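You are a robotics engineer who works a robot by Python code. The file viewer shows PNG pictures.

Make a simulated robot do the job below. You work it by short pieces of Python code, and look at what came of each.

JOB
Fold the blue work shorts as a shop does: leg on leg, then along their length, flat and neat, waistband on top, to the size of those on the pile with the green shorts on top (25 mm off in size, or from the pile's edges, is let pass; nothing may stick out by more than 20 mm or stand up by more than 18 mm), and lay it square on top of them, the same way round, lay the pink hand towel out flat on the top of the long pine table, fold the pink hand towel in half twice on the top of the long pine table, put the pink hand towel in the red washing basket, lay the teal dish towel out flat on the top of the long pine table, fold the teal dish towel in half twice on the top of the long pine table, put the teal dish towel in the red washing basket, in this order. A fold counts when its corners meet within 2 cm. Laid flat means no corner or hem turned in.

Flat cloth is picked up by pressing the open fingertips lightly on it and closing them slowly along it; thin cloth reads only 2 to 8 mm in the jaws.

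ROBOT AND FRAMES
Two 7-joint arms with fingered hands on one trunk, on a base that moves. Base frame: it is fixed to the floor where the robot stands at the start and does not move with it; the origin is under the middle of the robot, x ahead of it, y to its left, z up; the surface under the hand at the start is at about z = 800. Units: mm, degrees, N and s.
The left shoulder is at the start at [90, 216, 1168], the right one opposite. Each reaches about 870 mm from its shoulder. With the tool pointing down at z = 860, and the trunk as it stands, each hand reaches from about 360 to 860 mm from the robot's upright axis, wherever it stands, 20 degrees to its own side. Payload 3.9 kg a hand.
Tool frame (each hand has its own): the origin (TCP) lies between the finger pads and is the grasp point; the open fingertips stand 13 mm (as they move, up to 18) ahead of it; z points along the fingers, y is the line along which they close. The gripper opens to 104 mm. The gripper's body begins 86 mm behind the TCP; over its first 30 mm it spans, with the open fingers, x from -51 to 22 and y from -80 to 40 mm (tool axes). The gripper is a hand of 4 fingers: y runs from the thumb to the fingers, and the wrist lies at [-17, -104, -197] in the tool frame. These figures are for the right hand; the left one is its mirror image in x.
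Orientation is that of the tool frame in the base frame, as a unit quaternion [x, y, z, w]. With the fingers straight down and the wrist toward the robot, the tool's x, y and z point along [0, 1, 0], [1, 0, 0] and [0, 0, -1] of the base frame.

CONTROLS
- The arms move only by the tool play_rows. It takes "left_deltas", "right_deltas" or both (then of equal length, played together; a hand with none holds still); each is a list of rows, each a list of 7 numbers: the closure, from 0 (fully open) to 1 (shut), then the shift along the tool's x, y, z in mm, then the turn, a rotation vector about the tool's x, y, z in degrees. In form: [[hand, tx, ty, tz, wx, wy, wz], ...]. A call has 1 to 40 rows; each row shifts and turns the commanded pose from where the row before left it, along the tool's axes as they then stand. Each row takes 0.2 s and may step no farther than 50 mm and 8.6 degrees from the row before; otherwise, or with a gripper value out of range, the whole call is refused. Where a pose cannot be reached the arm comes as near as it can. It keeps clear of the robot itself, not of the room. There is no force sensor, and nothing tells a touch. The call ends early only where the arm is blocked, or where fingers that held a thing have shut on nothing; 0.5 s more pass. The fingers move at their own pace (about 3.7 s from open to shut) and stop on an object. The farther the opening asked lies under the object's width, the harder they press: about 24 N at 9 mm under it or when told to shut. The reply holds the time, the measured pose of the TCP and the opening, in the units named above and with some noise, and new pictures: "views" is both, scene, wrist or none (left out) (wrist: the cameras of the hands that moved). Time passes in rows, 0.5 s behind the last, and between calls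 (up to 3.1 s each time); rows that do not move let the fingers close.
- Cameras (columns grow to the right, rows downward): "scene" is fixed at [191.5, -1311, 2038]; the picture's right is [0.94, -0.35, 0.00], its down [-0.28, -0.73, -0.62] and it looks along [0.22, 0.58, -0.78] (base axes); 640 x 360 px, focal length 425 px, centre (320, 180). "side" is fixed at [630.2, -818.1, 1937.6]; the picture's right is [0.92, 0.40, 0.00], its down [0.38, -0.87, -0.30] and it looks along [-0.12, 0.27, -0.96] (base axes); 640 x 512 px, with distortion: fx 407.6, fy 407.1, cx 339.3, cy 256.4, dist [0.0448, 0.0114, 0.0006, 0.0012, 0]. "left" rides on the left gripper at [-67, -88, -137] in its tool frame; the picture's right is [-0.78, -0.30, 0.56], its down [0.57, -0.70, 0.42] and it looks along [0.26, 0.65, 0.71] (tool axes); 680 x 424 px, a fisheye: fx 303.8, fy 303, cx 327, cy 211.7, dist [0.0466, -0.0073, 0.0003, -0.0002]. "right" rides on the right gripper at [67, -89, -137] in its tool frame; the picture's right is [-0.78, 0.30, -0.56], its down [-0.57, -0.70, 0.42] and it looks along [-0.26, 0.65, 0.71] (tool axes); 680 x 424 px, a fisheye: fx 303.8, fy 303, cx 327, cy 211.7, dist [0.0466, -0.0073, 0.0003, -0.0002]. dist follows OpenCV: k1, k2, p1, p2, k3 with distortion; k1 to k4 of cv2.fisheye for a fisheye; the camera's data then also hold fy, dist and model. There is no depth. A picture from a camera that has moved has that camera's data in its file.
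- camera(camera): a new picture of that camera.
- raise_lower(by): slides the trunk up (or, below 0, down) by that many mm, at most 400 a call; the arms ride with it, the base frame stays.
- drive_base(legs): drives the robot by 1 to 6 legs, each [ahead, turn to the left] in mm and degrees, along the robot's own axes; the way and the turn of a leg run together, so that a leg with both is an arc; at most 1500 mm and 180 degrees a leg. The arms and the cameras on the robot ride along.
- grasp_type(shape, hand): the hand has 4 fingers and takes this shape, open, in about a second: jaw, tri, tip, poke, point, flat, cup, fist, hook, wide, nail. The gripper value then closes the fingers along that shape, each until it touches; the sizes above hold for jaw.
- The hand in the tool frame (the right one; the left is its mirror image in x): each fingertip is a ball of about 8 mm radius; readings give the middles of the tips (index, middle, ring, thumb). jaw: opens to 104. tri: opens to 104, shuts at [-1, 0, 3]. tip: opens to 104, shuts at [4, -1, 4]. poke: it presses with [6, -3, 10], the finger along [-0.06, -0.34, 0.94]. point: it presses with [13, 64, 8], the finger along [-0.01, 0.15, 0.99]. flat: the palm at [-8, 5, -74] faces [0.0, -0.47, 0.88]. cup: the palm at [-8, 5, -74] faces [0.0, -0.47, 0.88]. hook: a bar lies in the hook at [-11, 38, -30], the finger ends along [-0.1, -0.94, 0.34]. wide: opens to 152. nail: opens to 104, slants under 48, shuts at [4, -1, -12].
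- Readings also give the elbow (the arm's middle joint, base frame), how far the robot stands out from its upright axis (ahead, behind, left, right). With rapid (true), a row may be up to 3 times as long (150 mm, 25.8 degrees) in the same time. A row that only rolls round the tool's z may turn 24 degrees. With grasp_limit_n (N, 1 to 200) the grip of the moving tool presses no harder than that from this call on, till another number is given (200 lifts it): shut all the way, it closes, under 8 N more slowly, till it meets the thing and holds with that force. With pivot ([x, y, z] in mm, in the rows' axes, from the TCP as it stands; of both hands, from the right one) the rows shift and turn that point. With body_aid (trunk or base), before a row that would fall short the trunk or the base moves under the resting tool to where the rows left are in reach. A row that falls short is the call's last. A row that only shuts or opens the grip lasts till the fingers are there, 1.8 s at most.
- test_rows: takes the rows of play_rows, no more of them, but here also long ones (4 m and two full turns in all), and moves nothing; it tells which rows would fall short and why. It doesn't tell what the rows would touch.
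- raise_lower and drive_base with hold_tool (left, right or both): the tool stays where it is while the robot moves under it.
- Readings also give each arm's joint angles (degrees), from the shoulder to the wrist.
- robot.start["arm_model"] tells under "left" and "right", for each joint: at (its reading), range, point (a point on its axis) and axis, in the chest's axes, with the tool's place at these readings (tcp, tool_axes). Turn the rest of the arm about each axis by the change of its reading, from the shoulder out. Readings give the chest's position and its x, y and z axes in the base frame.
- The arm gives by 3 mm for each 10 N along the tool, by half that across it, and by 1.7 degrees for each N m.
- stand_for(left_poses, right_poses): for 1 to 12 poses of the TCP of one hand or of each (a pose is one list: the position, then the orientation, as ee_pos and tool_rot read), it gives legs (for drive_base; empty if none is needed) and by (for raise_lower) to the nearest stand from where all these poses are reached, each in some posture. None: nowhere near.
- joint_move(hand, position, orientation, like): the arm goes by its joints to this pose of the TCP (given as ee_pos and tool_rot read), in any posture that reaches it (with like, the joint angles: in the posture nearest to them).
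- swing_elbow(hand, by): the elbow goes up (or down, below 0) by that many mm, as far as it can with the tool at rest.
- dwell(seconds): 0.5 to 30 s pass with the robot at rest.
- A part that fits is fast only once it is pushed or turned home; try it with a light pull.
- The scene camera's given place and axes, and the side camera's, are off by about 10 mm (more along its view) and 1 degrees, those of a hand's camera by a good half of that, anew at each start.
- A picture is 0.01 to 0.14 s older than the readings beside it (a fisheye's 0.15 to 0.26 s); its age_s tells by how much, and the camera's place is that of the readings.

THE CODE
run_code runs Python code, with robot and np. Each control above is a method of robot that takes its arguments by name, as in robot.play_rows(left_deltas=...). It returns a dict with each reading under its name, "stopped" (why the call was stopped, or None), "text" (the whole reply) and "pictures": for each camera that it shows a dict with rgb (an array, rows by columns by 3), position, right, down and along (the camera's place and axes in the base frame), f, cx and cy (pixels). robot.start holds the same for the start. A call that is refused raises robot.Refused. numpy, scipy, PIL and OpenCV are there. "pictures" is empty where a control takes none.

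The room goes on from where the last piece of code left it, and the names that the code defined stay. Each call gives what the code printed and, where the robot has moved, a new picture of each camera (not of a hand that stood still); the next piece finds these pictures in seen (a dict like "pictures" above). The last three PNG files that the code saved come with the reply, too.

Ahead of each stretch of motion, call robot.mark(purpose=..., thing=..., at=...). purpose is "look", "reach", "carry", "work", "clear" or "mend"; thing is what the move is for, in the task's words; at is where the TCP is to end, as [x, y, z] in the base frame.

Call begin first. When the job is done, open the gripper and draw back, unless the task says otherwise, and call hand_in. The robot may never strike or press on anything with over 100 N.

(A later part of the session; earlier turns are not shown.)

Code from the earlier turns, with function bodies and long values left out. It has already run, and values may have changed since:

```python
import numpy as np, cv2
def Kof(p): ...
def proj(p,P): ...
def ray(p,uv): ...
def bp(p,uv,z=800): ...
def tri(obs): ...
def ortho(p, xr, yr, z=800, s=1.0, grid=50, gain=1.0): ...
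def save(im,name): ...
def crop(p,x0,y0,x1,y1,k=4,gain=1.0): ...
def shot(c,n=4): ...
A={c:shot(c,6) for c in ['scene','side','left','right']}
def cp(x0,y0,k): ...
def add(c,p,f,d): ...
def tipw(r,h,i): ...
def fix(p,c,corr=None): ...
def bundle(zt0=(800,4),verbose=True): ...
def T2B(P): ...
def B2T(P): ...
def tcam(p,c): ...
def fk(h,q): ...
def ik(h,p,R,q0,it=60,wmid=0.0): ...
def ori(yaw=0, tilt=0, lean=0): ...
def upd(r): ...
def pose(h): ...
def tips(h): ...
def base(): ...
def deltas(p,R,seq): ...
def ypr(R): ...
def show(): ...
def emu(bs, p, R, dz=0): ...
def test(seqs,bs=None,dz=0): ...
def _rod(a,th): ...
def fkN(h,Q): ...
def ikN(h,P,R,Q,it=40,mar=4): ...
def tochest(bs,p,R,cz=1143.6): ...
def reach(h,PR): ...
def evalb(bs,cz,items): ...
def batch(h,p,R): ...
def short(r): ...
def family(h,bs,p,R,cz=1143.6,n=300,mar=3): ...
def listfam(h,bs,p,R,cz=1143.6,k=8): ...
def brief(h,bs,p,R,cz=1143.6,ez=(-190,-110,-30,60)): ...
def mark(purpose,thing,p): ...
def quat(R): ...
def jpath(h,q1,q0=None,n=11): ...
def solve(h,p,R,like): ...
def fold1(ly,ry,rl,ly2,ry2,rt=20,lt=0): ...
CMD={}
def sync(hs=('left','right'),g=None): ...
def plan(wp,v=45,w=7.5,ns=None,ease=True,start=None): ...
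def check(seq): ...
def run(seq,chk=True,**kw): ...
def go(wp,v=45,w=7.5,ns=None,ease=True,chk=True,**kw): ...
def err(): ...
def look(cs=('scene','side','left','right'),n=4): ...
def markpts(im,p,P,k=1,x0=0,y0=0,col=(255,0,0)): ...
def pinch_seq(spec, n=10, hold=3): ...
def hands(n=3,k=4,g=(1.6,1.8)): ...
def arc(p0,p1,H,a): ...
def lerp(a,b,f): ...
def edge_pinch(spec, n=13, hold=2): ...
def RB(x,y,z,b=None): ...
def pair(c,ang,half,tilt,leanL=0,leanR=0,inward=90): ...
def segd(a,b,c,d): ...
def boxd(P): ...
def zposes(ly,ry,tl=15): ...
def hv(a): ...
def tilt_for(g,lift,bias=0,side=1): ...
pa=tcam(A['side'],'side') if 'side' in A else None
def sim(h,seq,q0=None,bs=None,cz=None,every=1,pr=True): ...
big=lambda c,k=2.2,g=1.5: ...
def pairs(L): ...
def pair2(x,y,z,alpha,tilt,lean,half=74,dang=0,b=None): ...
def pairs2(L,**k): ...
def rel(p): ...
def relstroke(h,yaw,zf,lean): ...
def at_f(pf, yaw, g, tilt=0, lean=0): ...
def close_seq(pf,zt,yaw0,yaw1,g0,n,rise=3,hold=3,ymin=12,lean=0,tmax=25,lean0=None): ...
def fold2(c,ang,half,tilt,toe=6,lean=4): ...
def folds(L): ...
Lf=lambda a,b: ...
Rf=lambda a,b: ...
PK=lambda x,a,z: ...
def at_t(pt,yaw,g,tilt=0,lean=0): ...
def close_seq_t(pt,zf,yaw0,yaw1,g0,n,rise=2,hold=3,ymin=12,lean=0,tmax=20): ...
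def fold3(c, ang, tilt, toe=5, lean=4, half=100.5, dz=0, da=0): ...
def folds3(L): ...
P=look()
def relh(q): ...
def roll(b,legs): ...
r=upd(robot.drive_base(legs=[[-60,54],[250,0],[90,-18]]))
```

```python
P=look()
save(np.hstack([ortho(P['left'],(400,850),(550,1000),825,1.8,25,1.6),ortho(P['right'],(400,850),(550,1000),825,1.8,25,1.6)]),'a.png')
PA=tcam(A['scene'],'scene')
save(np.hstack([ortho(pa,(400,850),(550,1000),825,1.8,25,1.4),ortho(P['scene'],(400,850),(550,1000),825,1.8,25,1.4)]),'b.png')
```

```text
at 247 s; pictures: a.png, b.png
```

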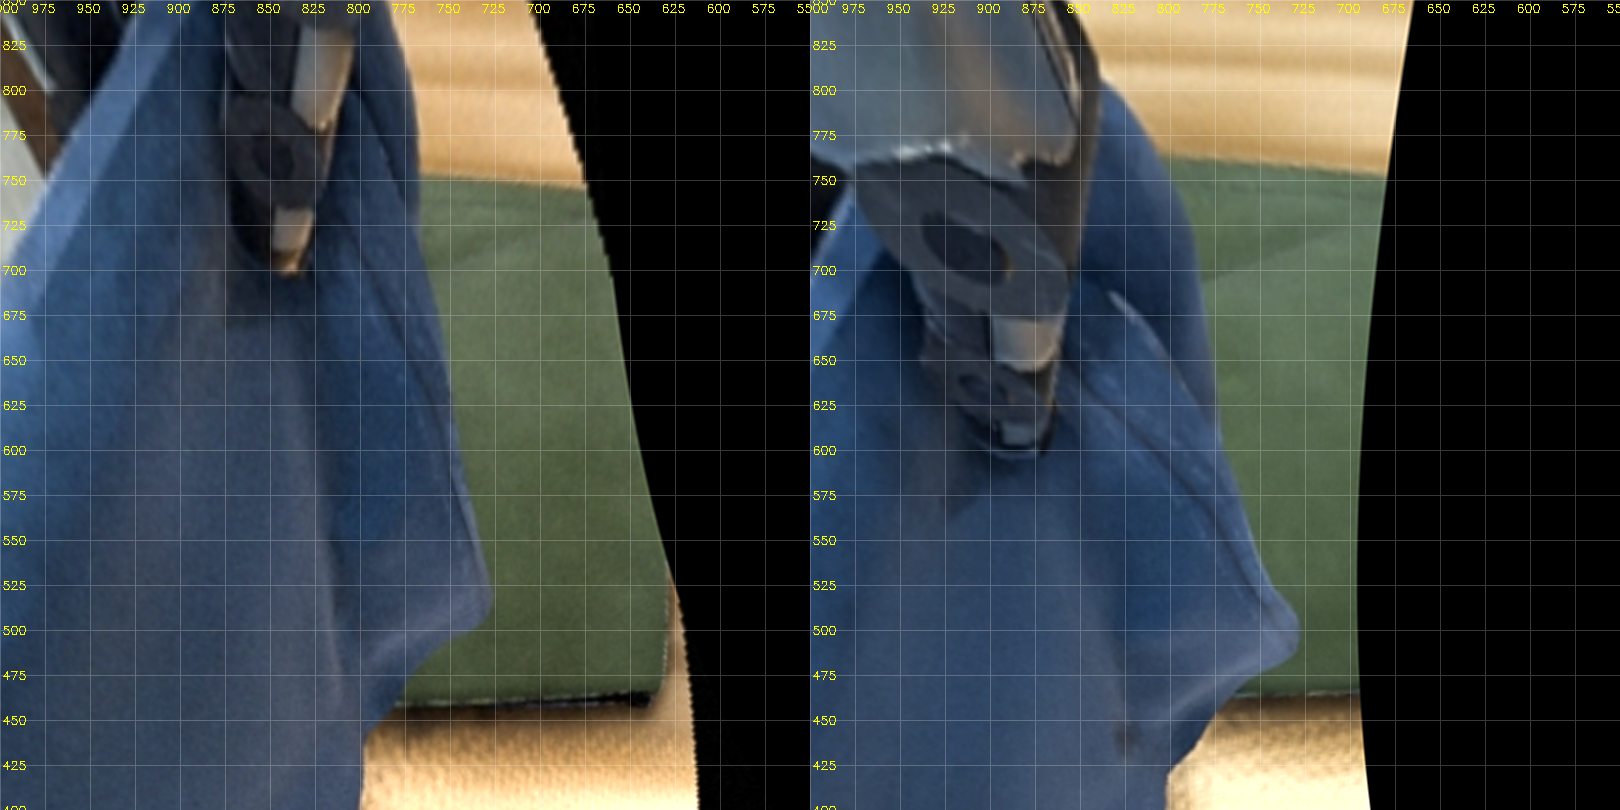

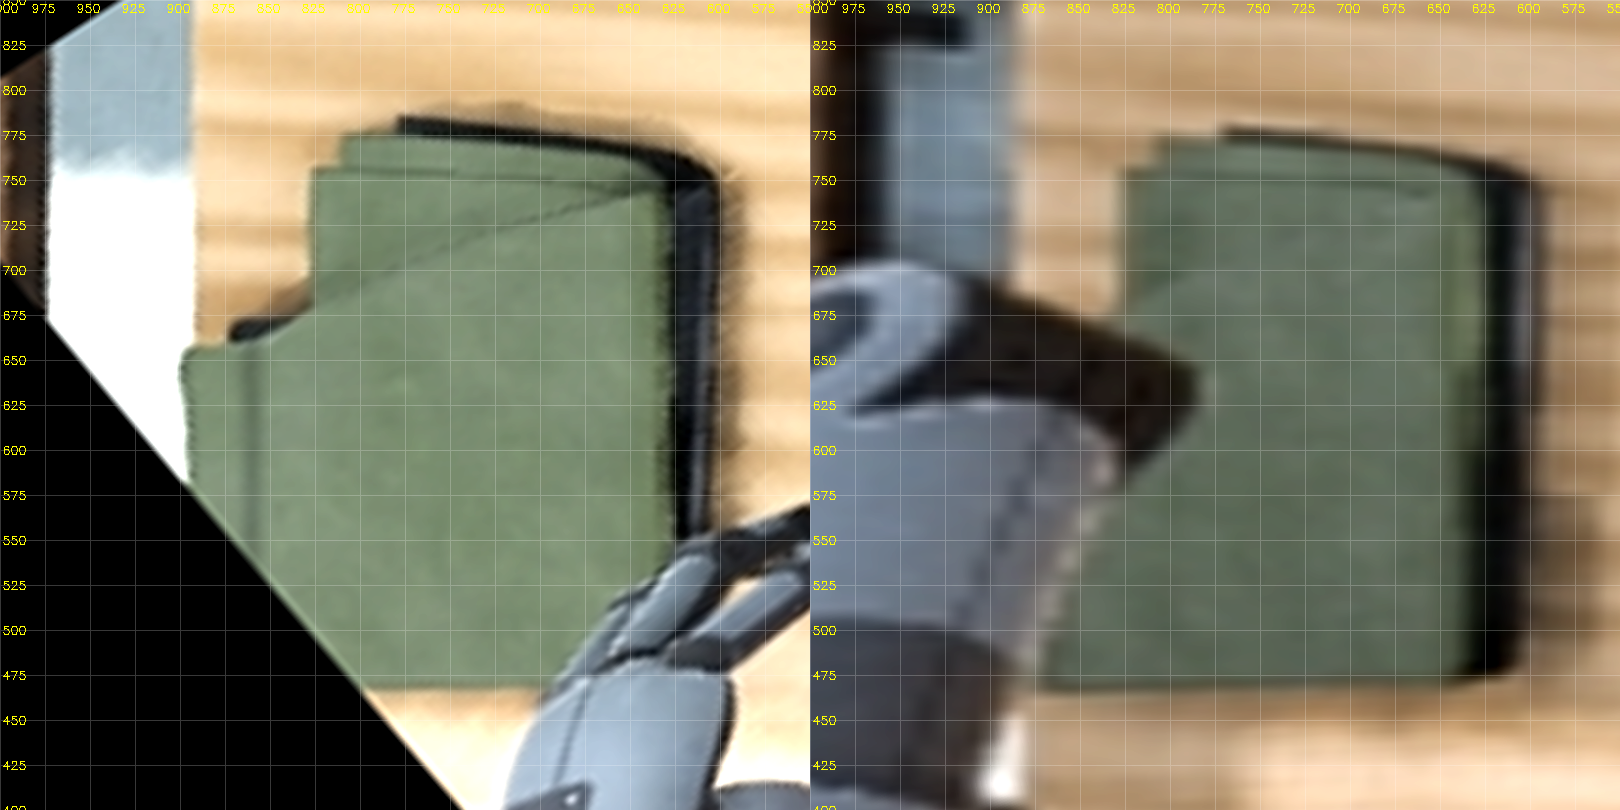

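```python
def FL(u,v,H,tilt=20,toe=8,lean=7,dz=15,da=0): return ((u,v,825+H),90,tilt,dict(toe=toe,lean=lean,dz=dz,da=da))
L0=[FL(628,897,262)]
L1=[FL(628,886,212),FL(626,868,180,dz=14),FL(612,790,148,dz=12,da=4)]
L2=[FL(607,725,85,dz=6,da=12,lean=5),FL(606,673,20,dz=0,da=17,lean=4)]
s=plan(folds3(L0+L1+L2),v=30); print(check(s)); sim('left',s['left'],every=4); sim('right',s['right'],every=4);
```

```text
None
0 [ 281.  862. 1111.] e 0.0 [50, 56, -26, 121, -130, 94, -125] el [-112.  778. 1166.] wr [ 206.  762. 1295.] box 268.0
4 [ 430.  886. 1108.] e 0.0 [67, 33, -41, 99, -150, 95, -115] el [  32.  798. 1175.] wr [ 359.  761. 1279.] box 331.0
8 [ 516.  893. 1100.] e 0.0 [76, 19, -50, 81, -160, 93, -105] el [ 115.  779. 1196.] wr [ 454.  745. 1254.] box 355.0
12 [ 527.  879. 1034.] e 0.0 [78, 17, -63, 78, -160, 90, -90] el [ 129.  773. 1198.] wr [ 470.  720. 1179.] box 339.0
16 [511. 782. 976.] e 0.0 [77, 13, -73, 88, -160, 99, -76] el [ 143.  761. 1183.] wr [ 454.  623. 1122.] box 247.0
20 [506. 699. 893.] e 0.0 [76, 1, -85, 83, -160, 102, -64] el [ 184.  720. 1156.] wr [ 454.  539. 1040.] box 182.0
23 [505. 661. 844.] e 0.0 [74, -7, -91, 75, -160, 101, -59] el [ 204.  688. 1137.] wr [456. 501. 991.] box 172.0
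0 [ 471.  803. 1097.] e 0.0 [41, 47, -34, 130, 36, -93, 59] el [ 631.  428. 1105.] wr [ 459.  677. 1281.] box 297.0
4 [ 626.  871. 1095.] e 0.0 [40, 52, -23, 106, 52, -68, 28] el [ 648.  406. 1123.] wr [ 639.  728. 1266.] box 445.0
8 [ 716.  901. 1088.] e 0.0 [45, 51, -19, 82, 72, -59, -5] el [ 648.  427. 1138.] wr [ 759.  745. 1242.] box 547.0
12 [ 727.  889. 1023.] e 0.0 [39, 49, -16, 78, 80, -54, -20] el [ 641.  413. 1111.] wr [ 785.  730. 1168.] box 559.0
16 [711. 796. 968.] e 0.0 [16, 55, -9, 97, 81, -49, -19] el [ 638.  311. 1082.] wr [ 769.  638. 1114.] box 498.0
20 [706. 723. 892.] e 0.0 [-1, 55, -4, 104, 83, -42, -29] el [ 613.  242. 1065.] wr [ 758.  563. 1039.] box 459.0
23 [705. 688. 847.] e 0.0 [-7, 53, -3, 103, 86, -40, -38] el [ 596.  219. 1056.] wr [755. 528. 995.] box 450.0
at 247 s; pictures: scene, side
```

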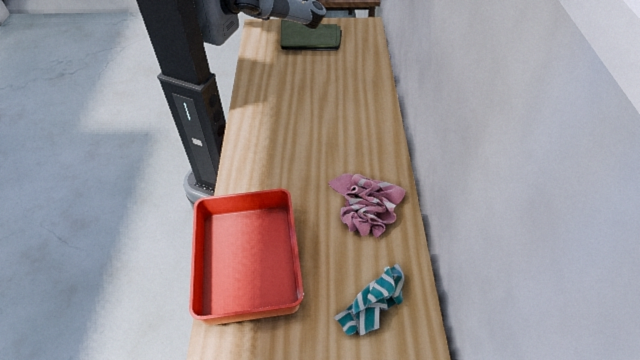

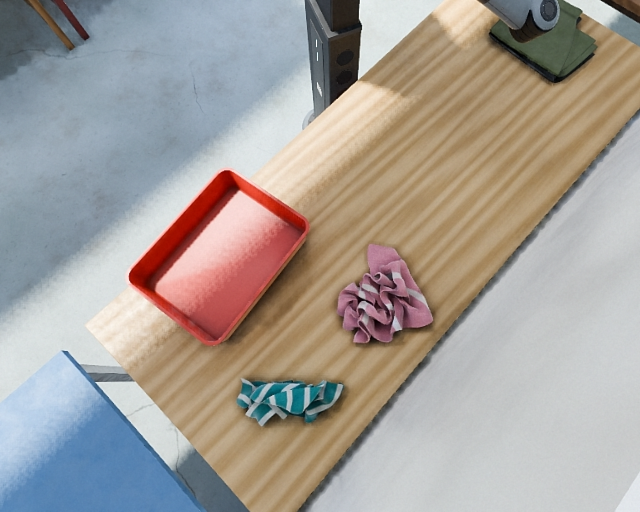

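```python
wp=folds3([FL(628,893,255)])
mark('carry','blue work shorts',wp['right'][-1][0])
go(wp,v=26,w=4); err()
```

```text
left cmd [ 527.4  889.3 1086.1] g 1.00 err [ 0.6 -1.8  0.7] rot [-0.1 -0.2  0.2] gap 10.7 
    tipsT [[537.8, 901.3, 1088.3], [519.1, 903.0, 1086.3], [499.7, 899.7, 1086.3], [527.4, 883.1, 1085.6]] 
    tool [[-7.8, 14.3, 4.7], [11.0, 13.5, 4.0], [29.6, 8.7, -0.2], [0.2, -4.6, -0.4]]
right cmd [ 727.6  899.6 1074.9] g 1.00 err [-1.7 -1.5  0.4] rot [-0.1  0.   0.1] gap 0.0 
    tipsT [[718.4, 900.4, 1074.3], [735.3, 904.0, 1070.5], [754.9, 902.0, 1072.3], [725.9, 881.7, 1065.3]] 
    tool [[6.9, 2.6, 2.9], [-10.7, 3.1, 4.9], [-29.5, 0.2, -0.6], [1.0, -18.7, 4.0]]
at 251 s; pictures: scene, right, left, side
```

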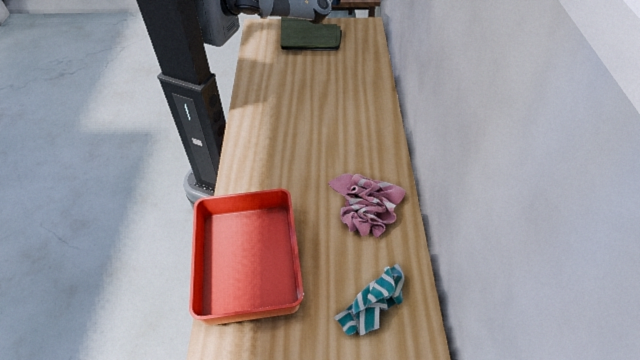

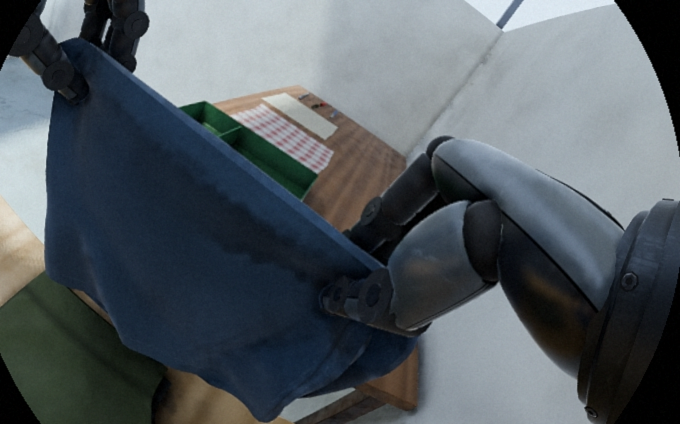

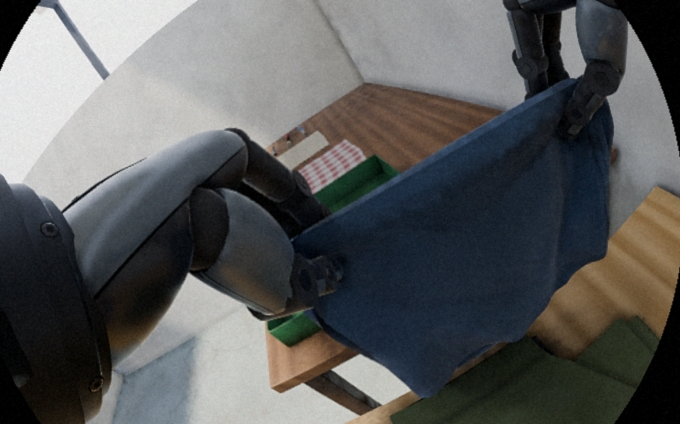

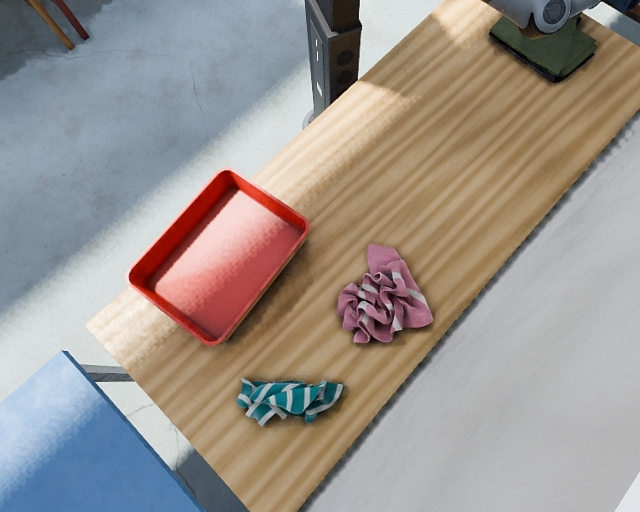

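```python
P=look()
save(np.vstack([big('left',1.7,1.7),big('right',1.7,1.7)]),'b.png')
save(np.hstack([crop(P['side'],480,0,640,110,5,1.6),cv2.resize(crop(P['scene'],265,0,375,60,9,1.7),(1008,550))]),'a.png')
```

```text
at 251 s; pictures: b.png, a.png
```

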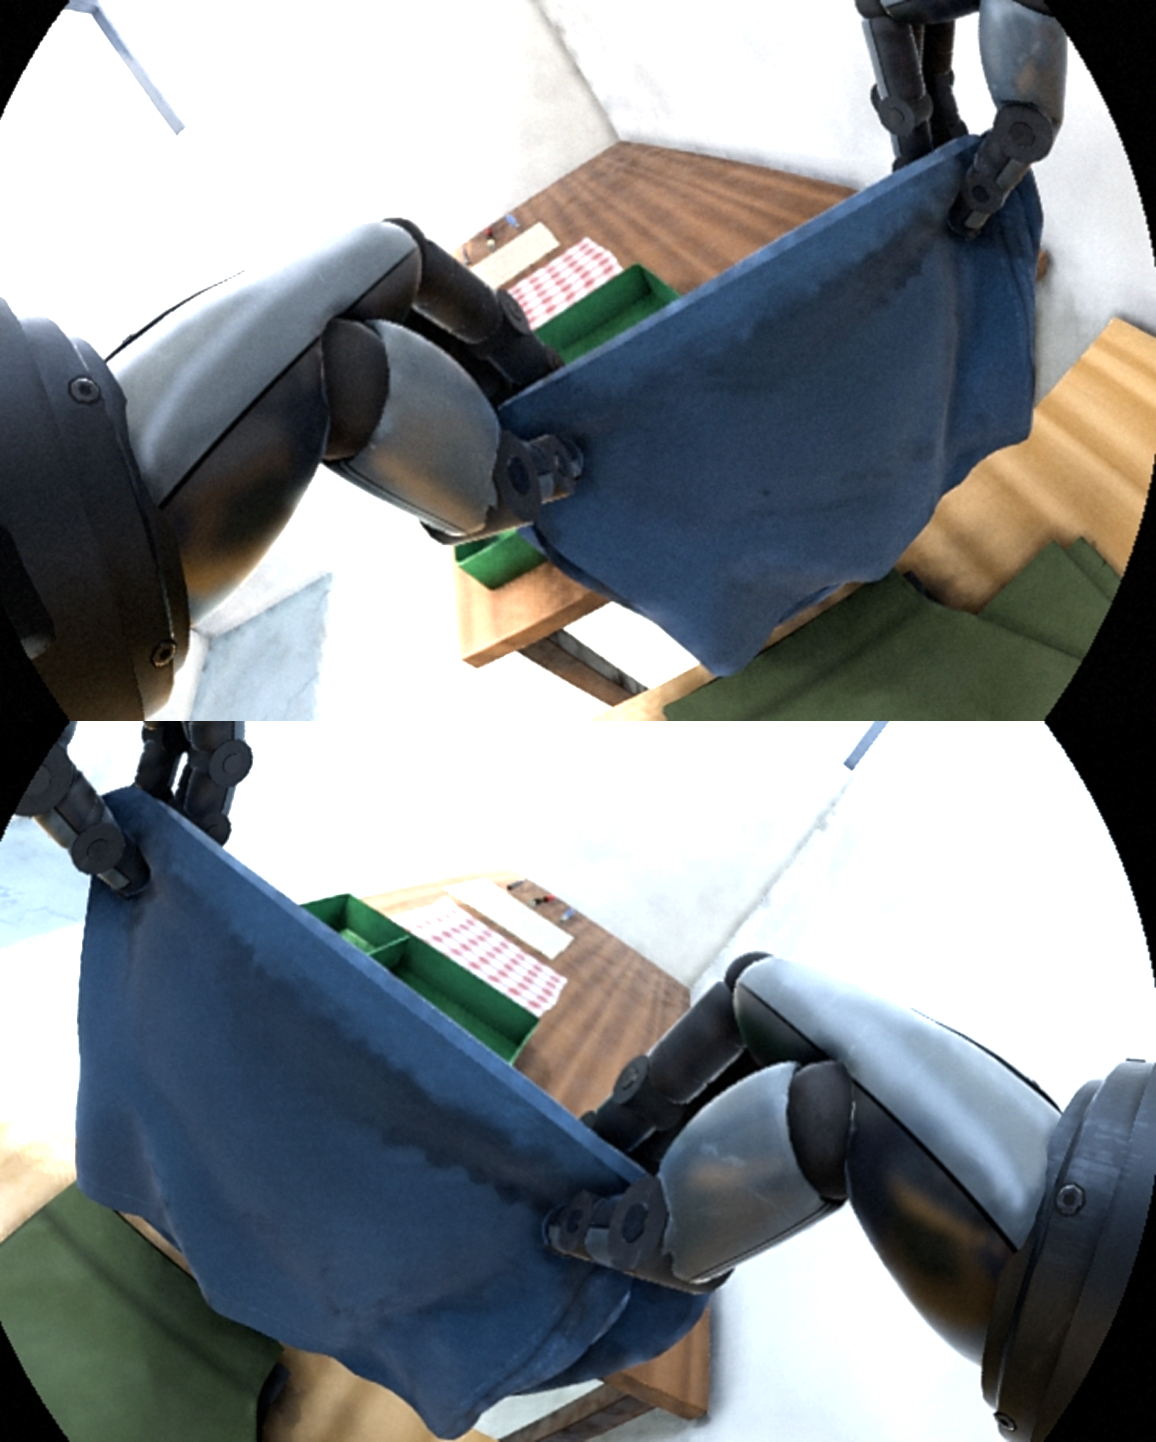

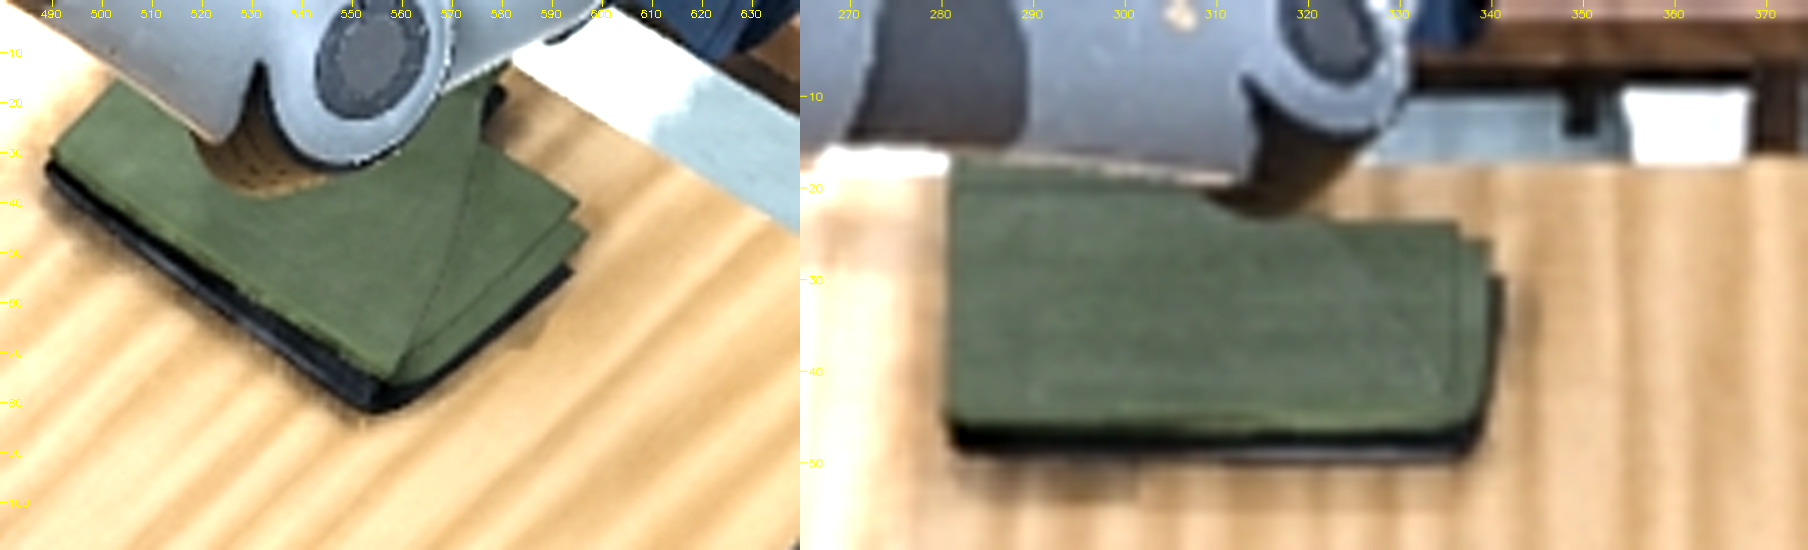

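```python
L1=[FL(628,880,212),FL(626,860,180,dz=14),FL(612,780,146,dz=12,da=4)]
wp=folds3(L1)
mark('carry','blue work shorts',(705,688,847))
go(wp,v=22,w=4); err()
P=look()
save(np.vstack([big('left',1.7,1.7),big('right',1.7,1.7)]),'b.png')
save(np.hstack([crop(P['side'],480,0,640,110,5,1.6),cv2.resize(crop(P['scene'],265,0,375,60,9,1.7),(1008,550))]),'a.png')
```

```text
left cmd [511.3 774.3 975.6] g 1.00 err [ 1.  -0.8  1.4] rot [-0.2 -0.4  0.3] gap 10.7 
    tipsT [[522.1, 787.2, 978.5], [503.4, 789.0, 976.5], [484.0, 785.8, 976.4], [511.6, 769.1, 975.8]] 
    tool [[-7.8, 14.3, 4.7], [11.0, 13.5, 4.0], [29.6, 8.7, -0.2], [0.2, -4.6, -0.4]]
right cmd [711.7 788.6 967.4] g 1.00 err [-0.7 -1.5  1.8] rot [-0.2 -0.3  0.2] gap 0.0 
    tipsT [[703.1, 790.9, 967.7], [720.4, 793.0, 964.4], [740.1, 791.0, 966.3], [711.0, 770.7, 959.2]] 
    tool [[7.0, 3.7, 3.9], [-10.7, 3.1, 4.9], [-29.5, 0.2, -0.6], [1.0, -18.7, 4.0]]
at 254 s; pictures: scene, right, left, side, b.png, a.png
```

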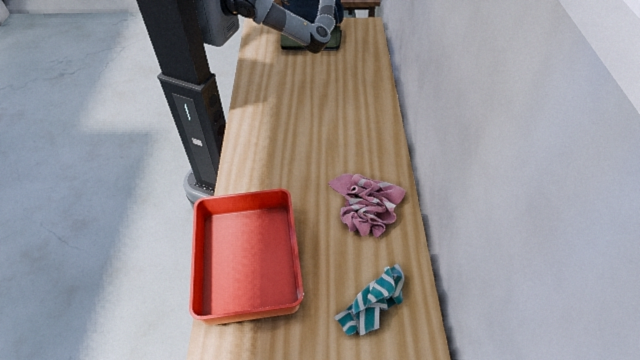

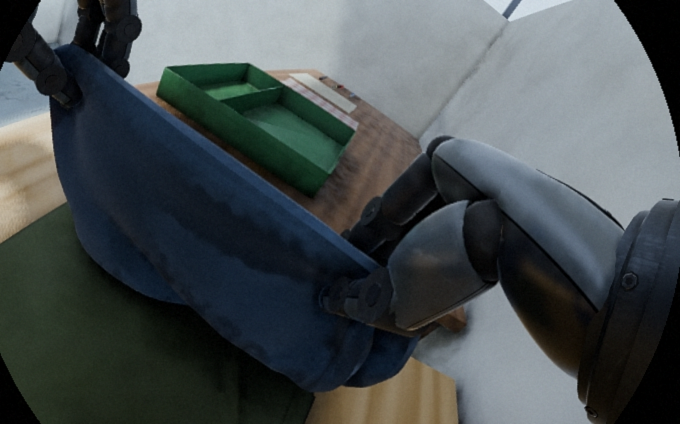

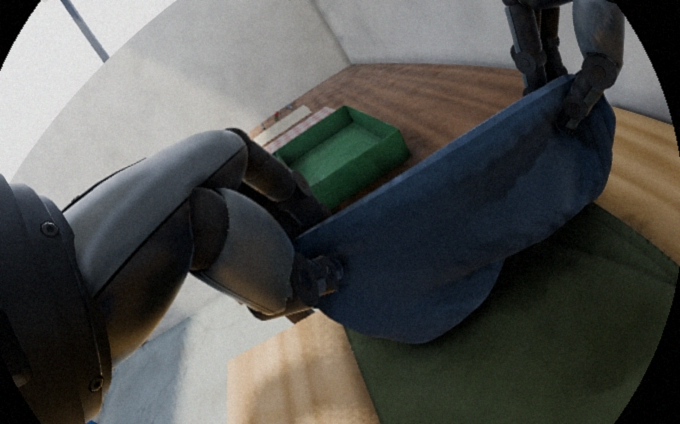

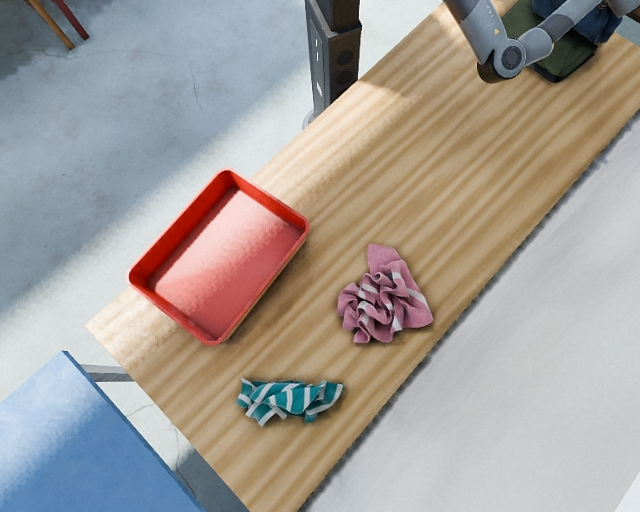

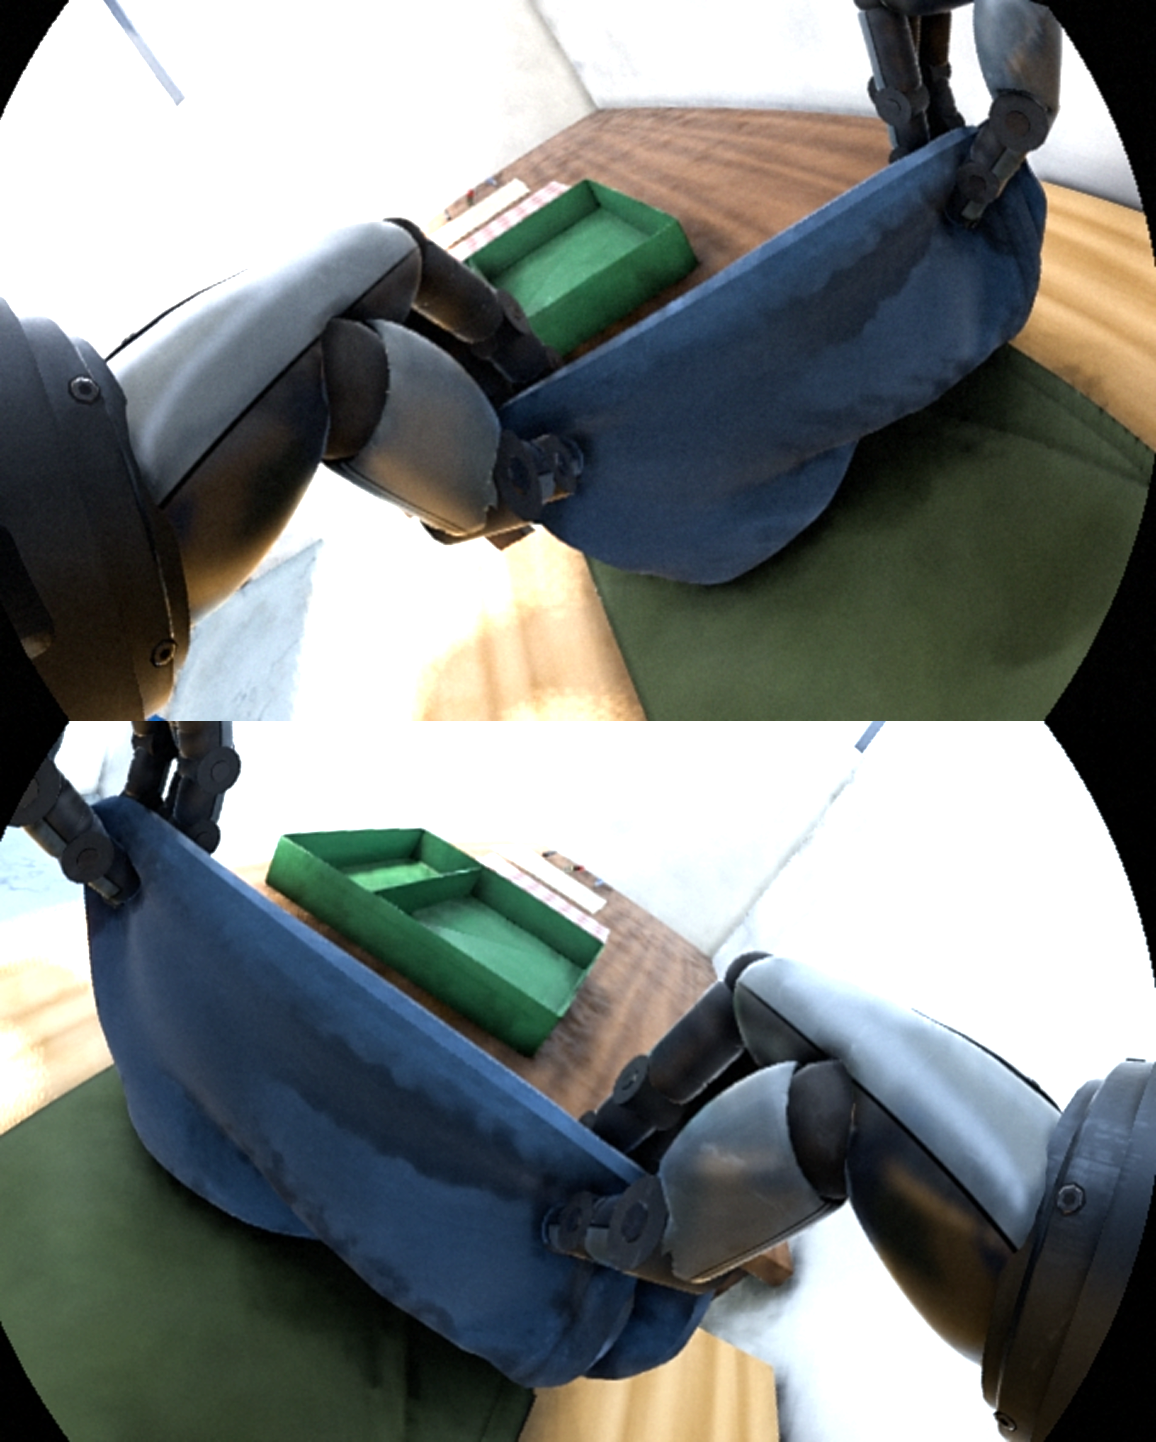

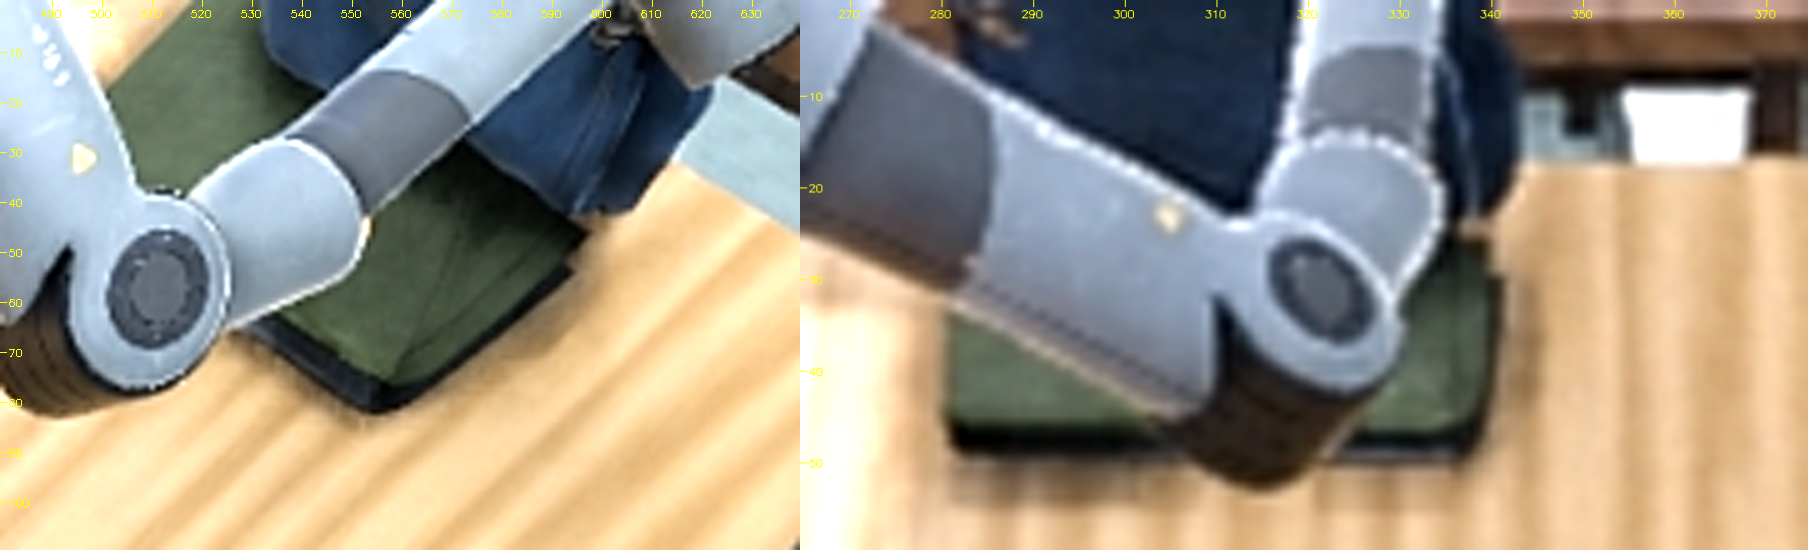

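```python
L2=[FL(607,722,90,dz=6,da=12,lean=5),FL(606,673,24,dz=0,da=17,lean=4)]
go(folds3(L2),v=20,w=4); err(); show()
P=look()
save(np.vstack([big('left',1.7,1.7),big('right',1.7,1.7)]),'b.png')
save(np.hstack([ortho(P['side'],(400,850),(550,1000),835,1.8,25,1.5),ortho(P['scene'],(400,850),(550,1000),835,1.8,25,1.5)]),'a.png')
```

```text
left cmd [505.4 660.8 847.6] g 1.00 err [0.9 0.6 3.2] rot [-0.7 -0.5  0.1] gap 10.7 
    tipsT [[516.1, 675.4, 853.5], [497.5, 676.8, 851.0], [478.1, 673.6, 851.8], [505.8, 657.1, 849.8]] 
    tool [[-7.8, 15.1, 3.4], [11.0, 13.5, 4.0], [29.6, 8.7, -0.2], [0.0, -4.4, -0.6]]
right cmd [705.4 688.  851.4] g 1.00 err [0.1 0.3 8.3] rot [-0.8 -0.5  0.1] gap 0.0 
    tipsT [[697.8, 692.2, 857.8], [715.5, 695.6, 856.0], [734.7, 692.3, 858.5], [706.0, 672.2, 849.4]] 
    tool [[7.0, 3.7, 3.9], [-11.1, 4.3, 4.9], [-29.5, 0.2, -0.6], [1.0, -18.7, 4.0]]
t 256.9 stopped None base [157.  346.6  65.3] chest z 1228.2
left [506.4 661.4 850.8] ypr [81.7 20.7 -4.4] gap 10.7 q [77.0, -6.0, -92.0, 77.0, -156.0, 101.0, -57.0] elb [ 210.  690. 1148.]
   tips [[-7.8, 15.1, 3.4], [11.0, 13.5, 4.0], [29.6, 8.7, -0.2], [0.0, -4.4, -0.6]]
right [705.5 688.4 859.7] ypr [97.8 20.7  3.6] gap 0.0 q [-8.0, 54.0, -2.0, 105.0, 85.0, -39.0, -35.0] elb [ 600.  213. 1054.]
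   tips [[7.0, 3.7, 3.9], [-11.1, 4.3, 4.9], [-29.5, 0.2, -0.6], [1.0, -18.7, 4.0]]
at 257 s; pictures: scene, right, left, side, b.png, a.png
```

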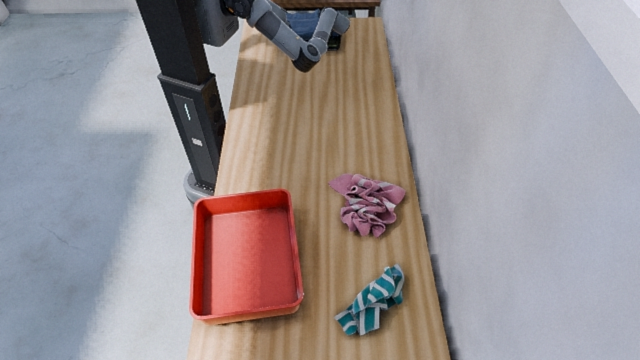

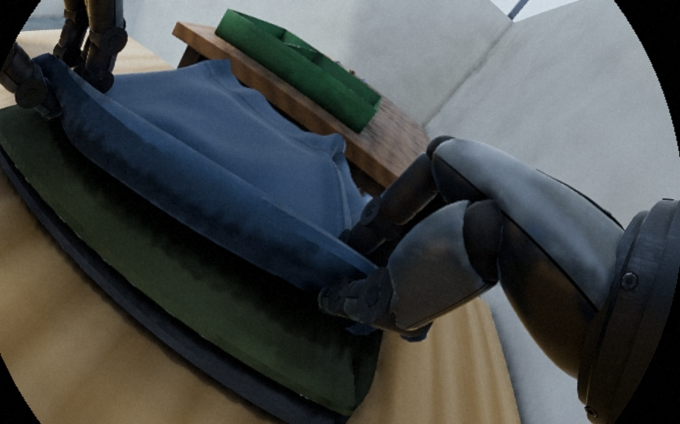

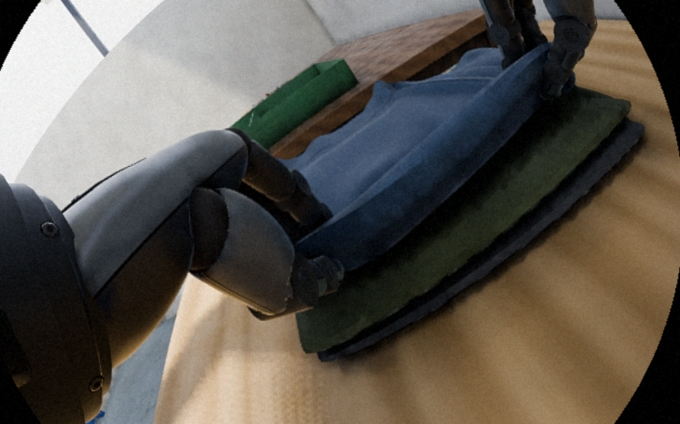

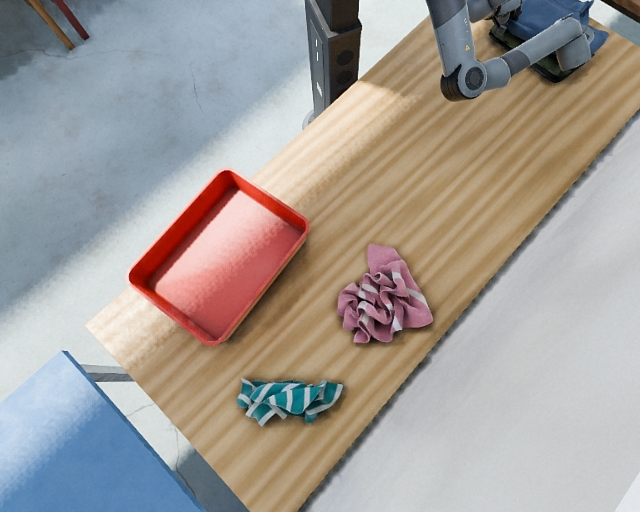

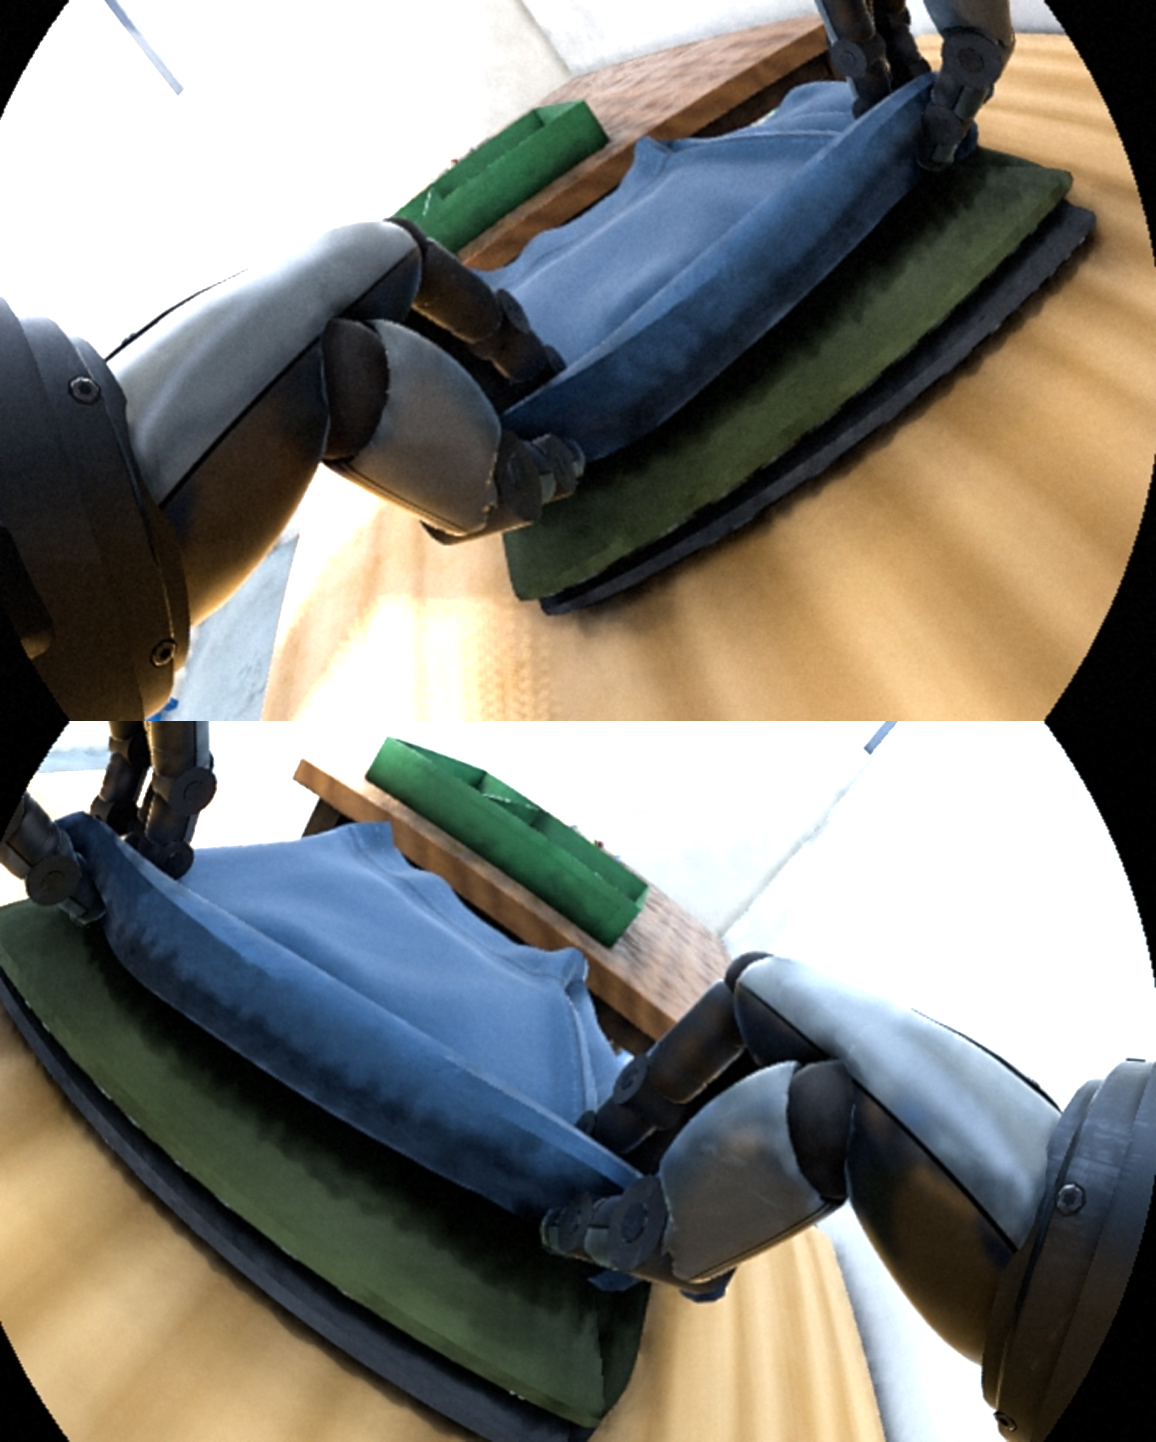

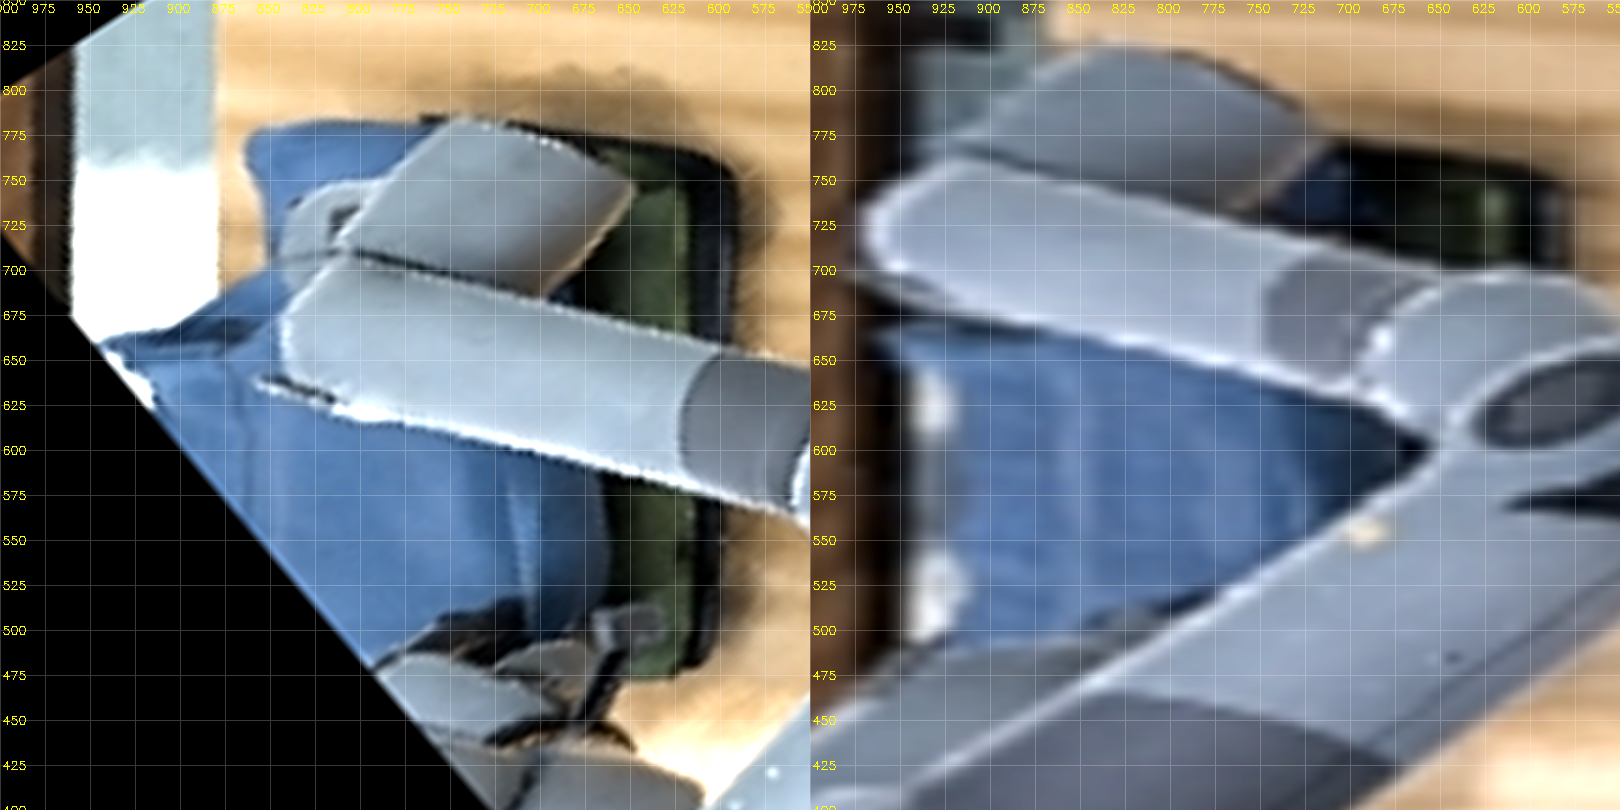

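```python
go({'left':[(CMD['left'][0]+[0,0,6],CMD['left'][1],1)],'right':[(CMD['right'][0]+[0,0,11],CMD['right'][1],1)]},v=12); err()
P=look(n=8)
for z in (838,):
    save(np.hstack([ortho(P['left'],(430,820),(570,960),z,2.2,20,2.0),ortho(P['right'],(430,820),(570,960),z,2.2,20,1.8)]),'a.png')
save(np.vstack([big('left',2.0,1.9),big('right',2.0,1.8)]),'b.png')
print(P['left']['position'],P['right']['position'])
```

```text
left cmd [505.4 660.8 853.6] g 1.00 err [1.4 0.  1.5] rot [-0.4 -0.4 -0.1] gap 10.7 
    tipsT [[516.5, 674.9, 857.8], [497.8, 676.2, 855.2], [478.5, 673.0, 856.0], [506.3, 656.5, 854.1]] 
    tool [[-7.8, 15.1, 3.4], [11.0, 13.5, 4.0], [29.6, 8.7, -0.2], [0.0, -4.4, -0.6]]
right cmd [705.4 688.  862.4] g 1.00 err [-0.4 -0.6  1.9] rot [-0.4 -0.2  0.1] gap 0.0 
    tipsT [[697.2, 691.3, 862.4], [714.7, 693.3, 859.8], [734.2, 691.4, 862.9], [705.5, 671.2, 854.1]] 
    tool [[7.0, 3.7, 3.9], [-10.7, 2.9, 5.1], [-29.5, 0.2, -0.6], [1.0, -18.7, 4.0]]
[541.5 518.6 955.1] [655.9 546.  964.3]
at 258 s; pictures: scene, right, left, side, a.png, b.png
```

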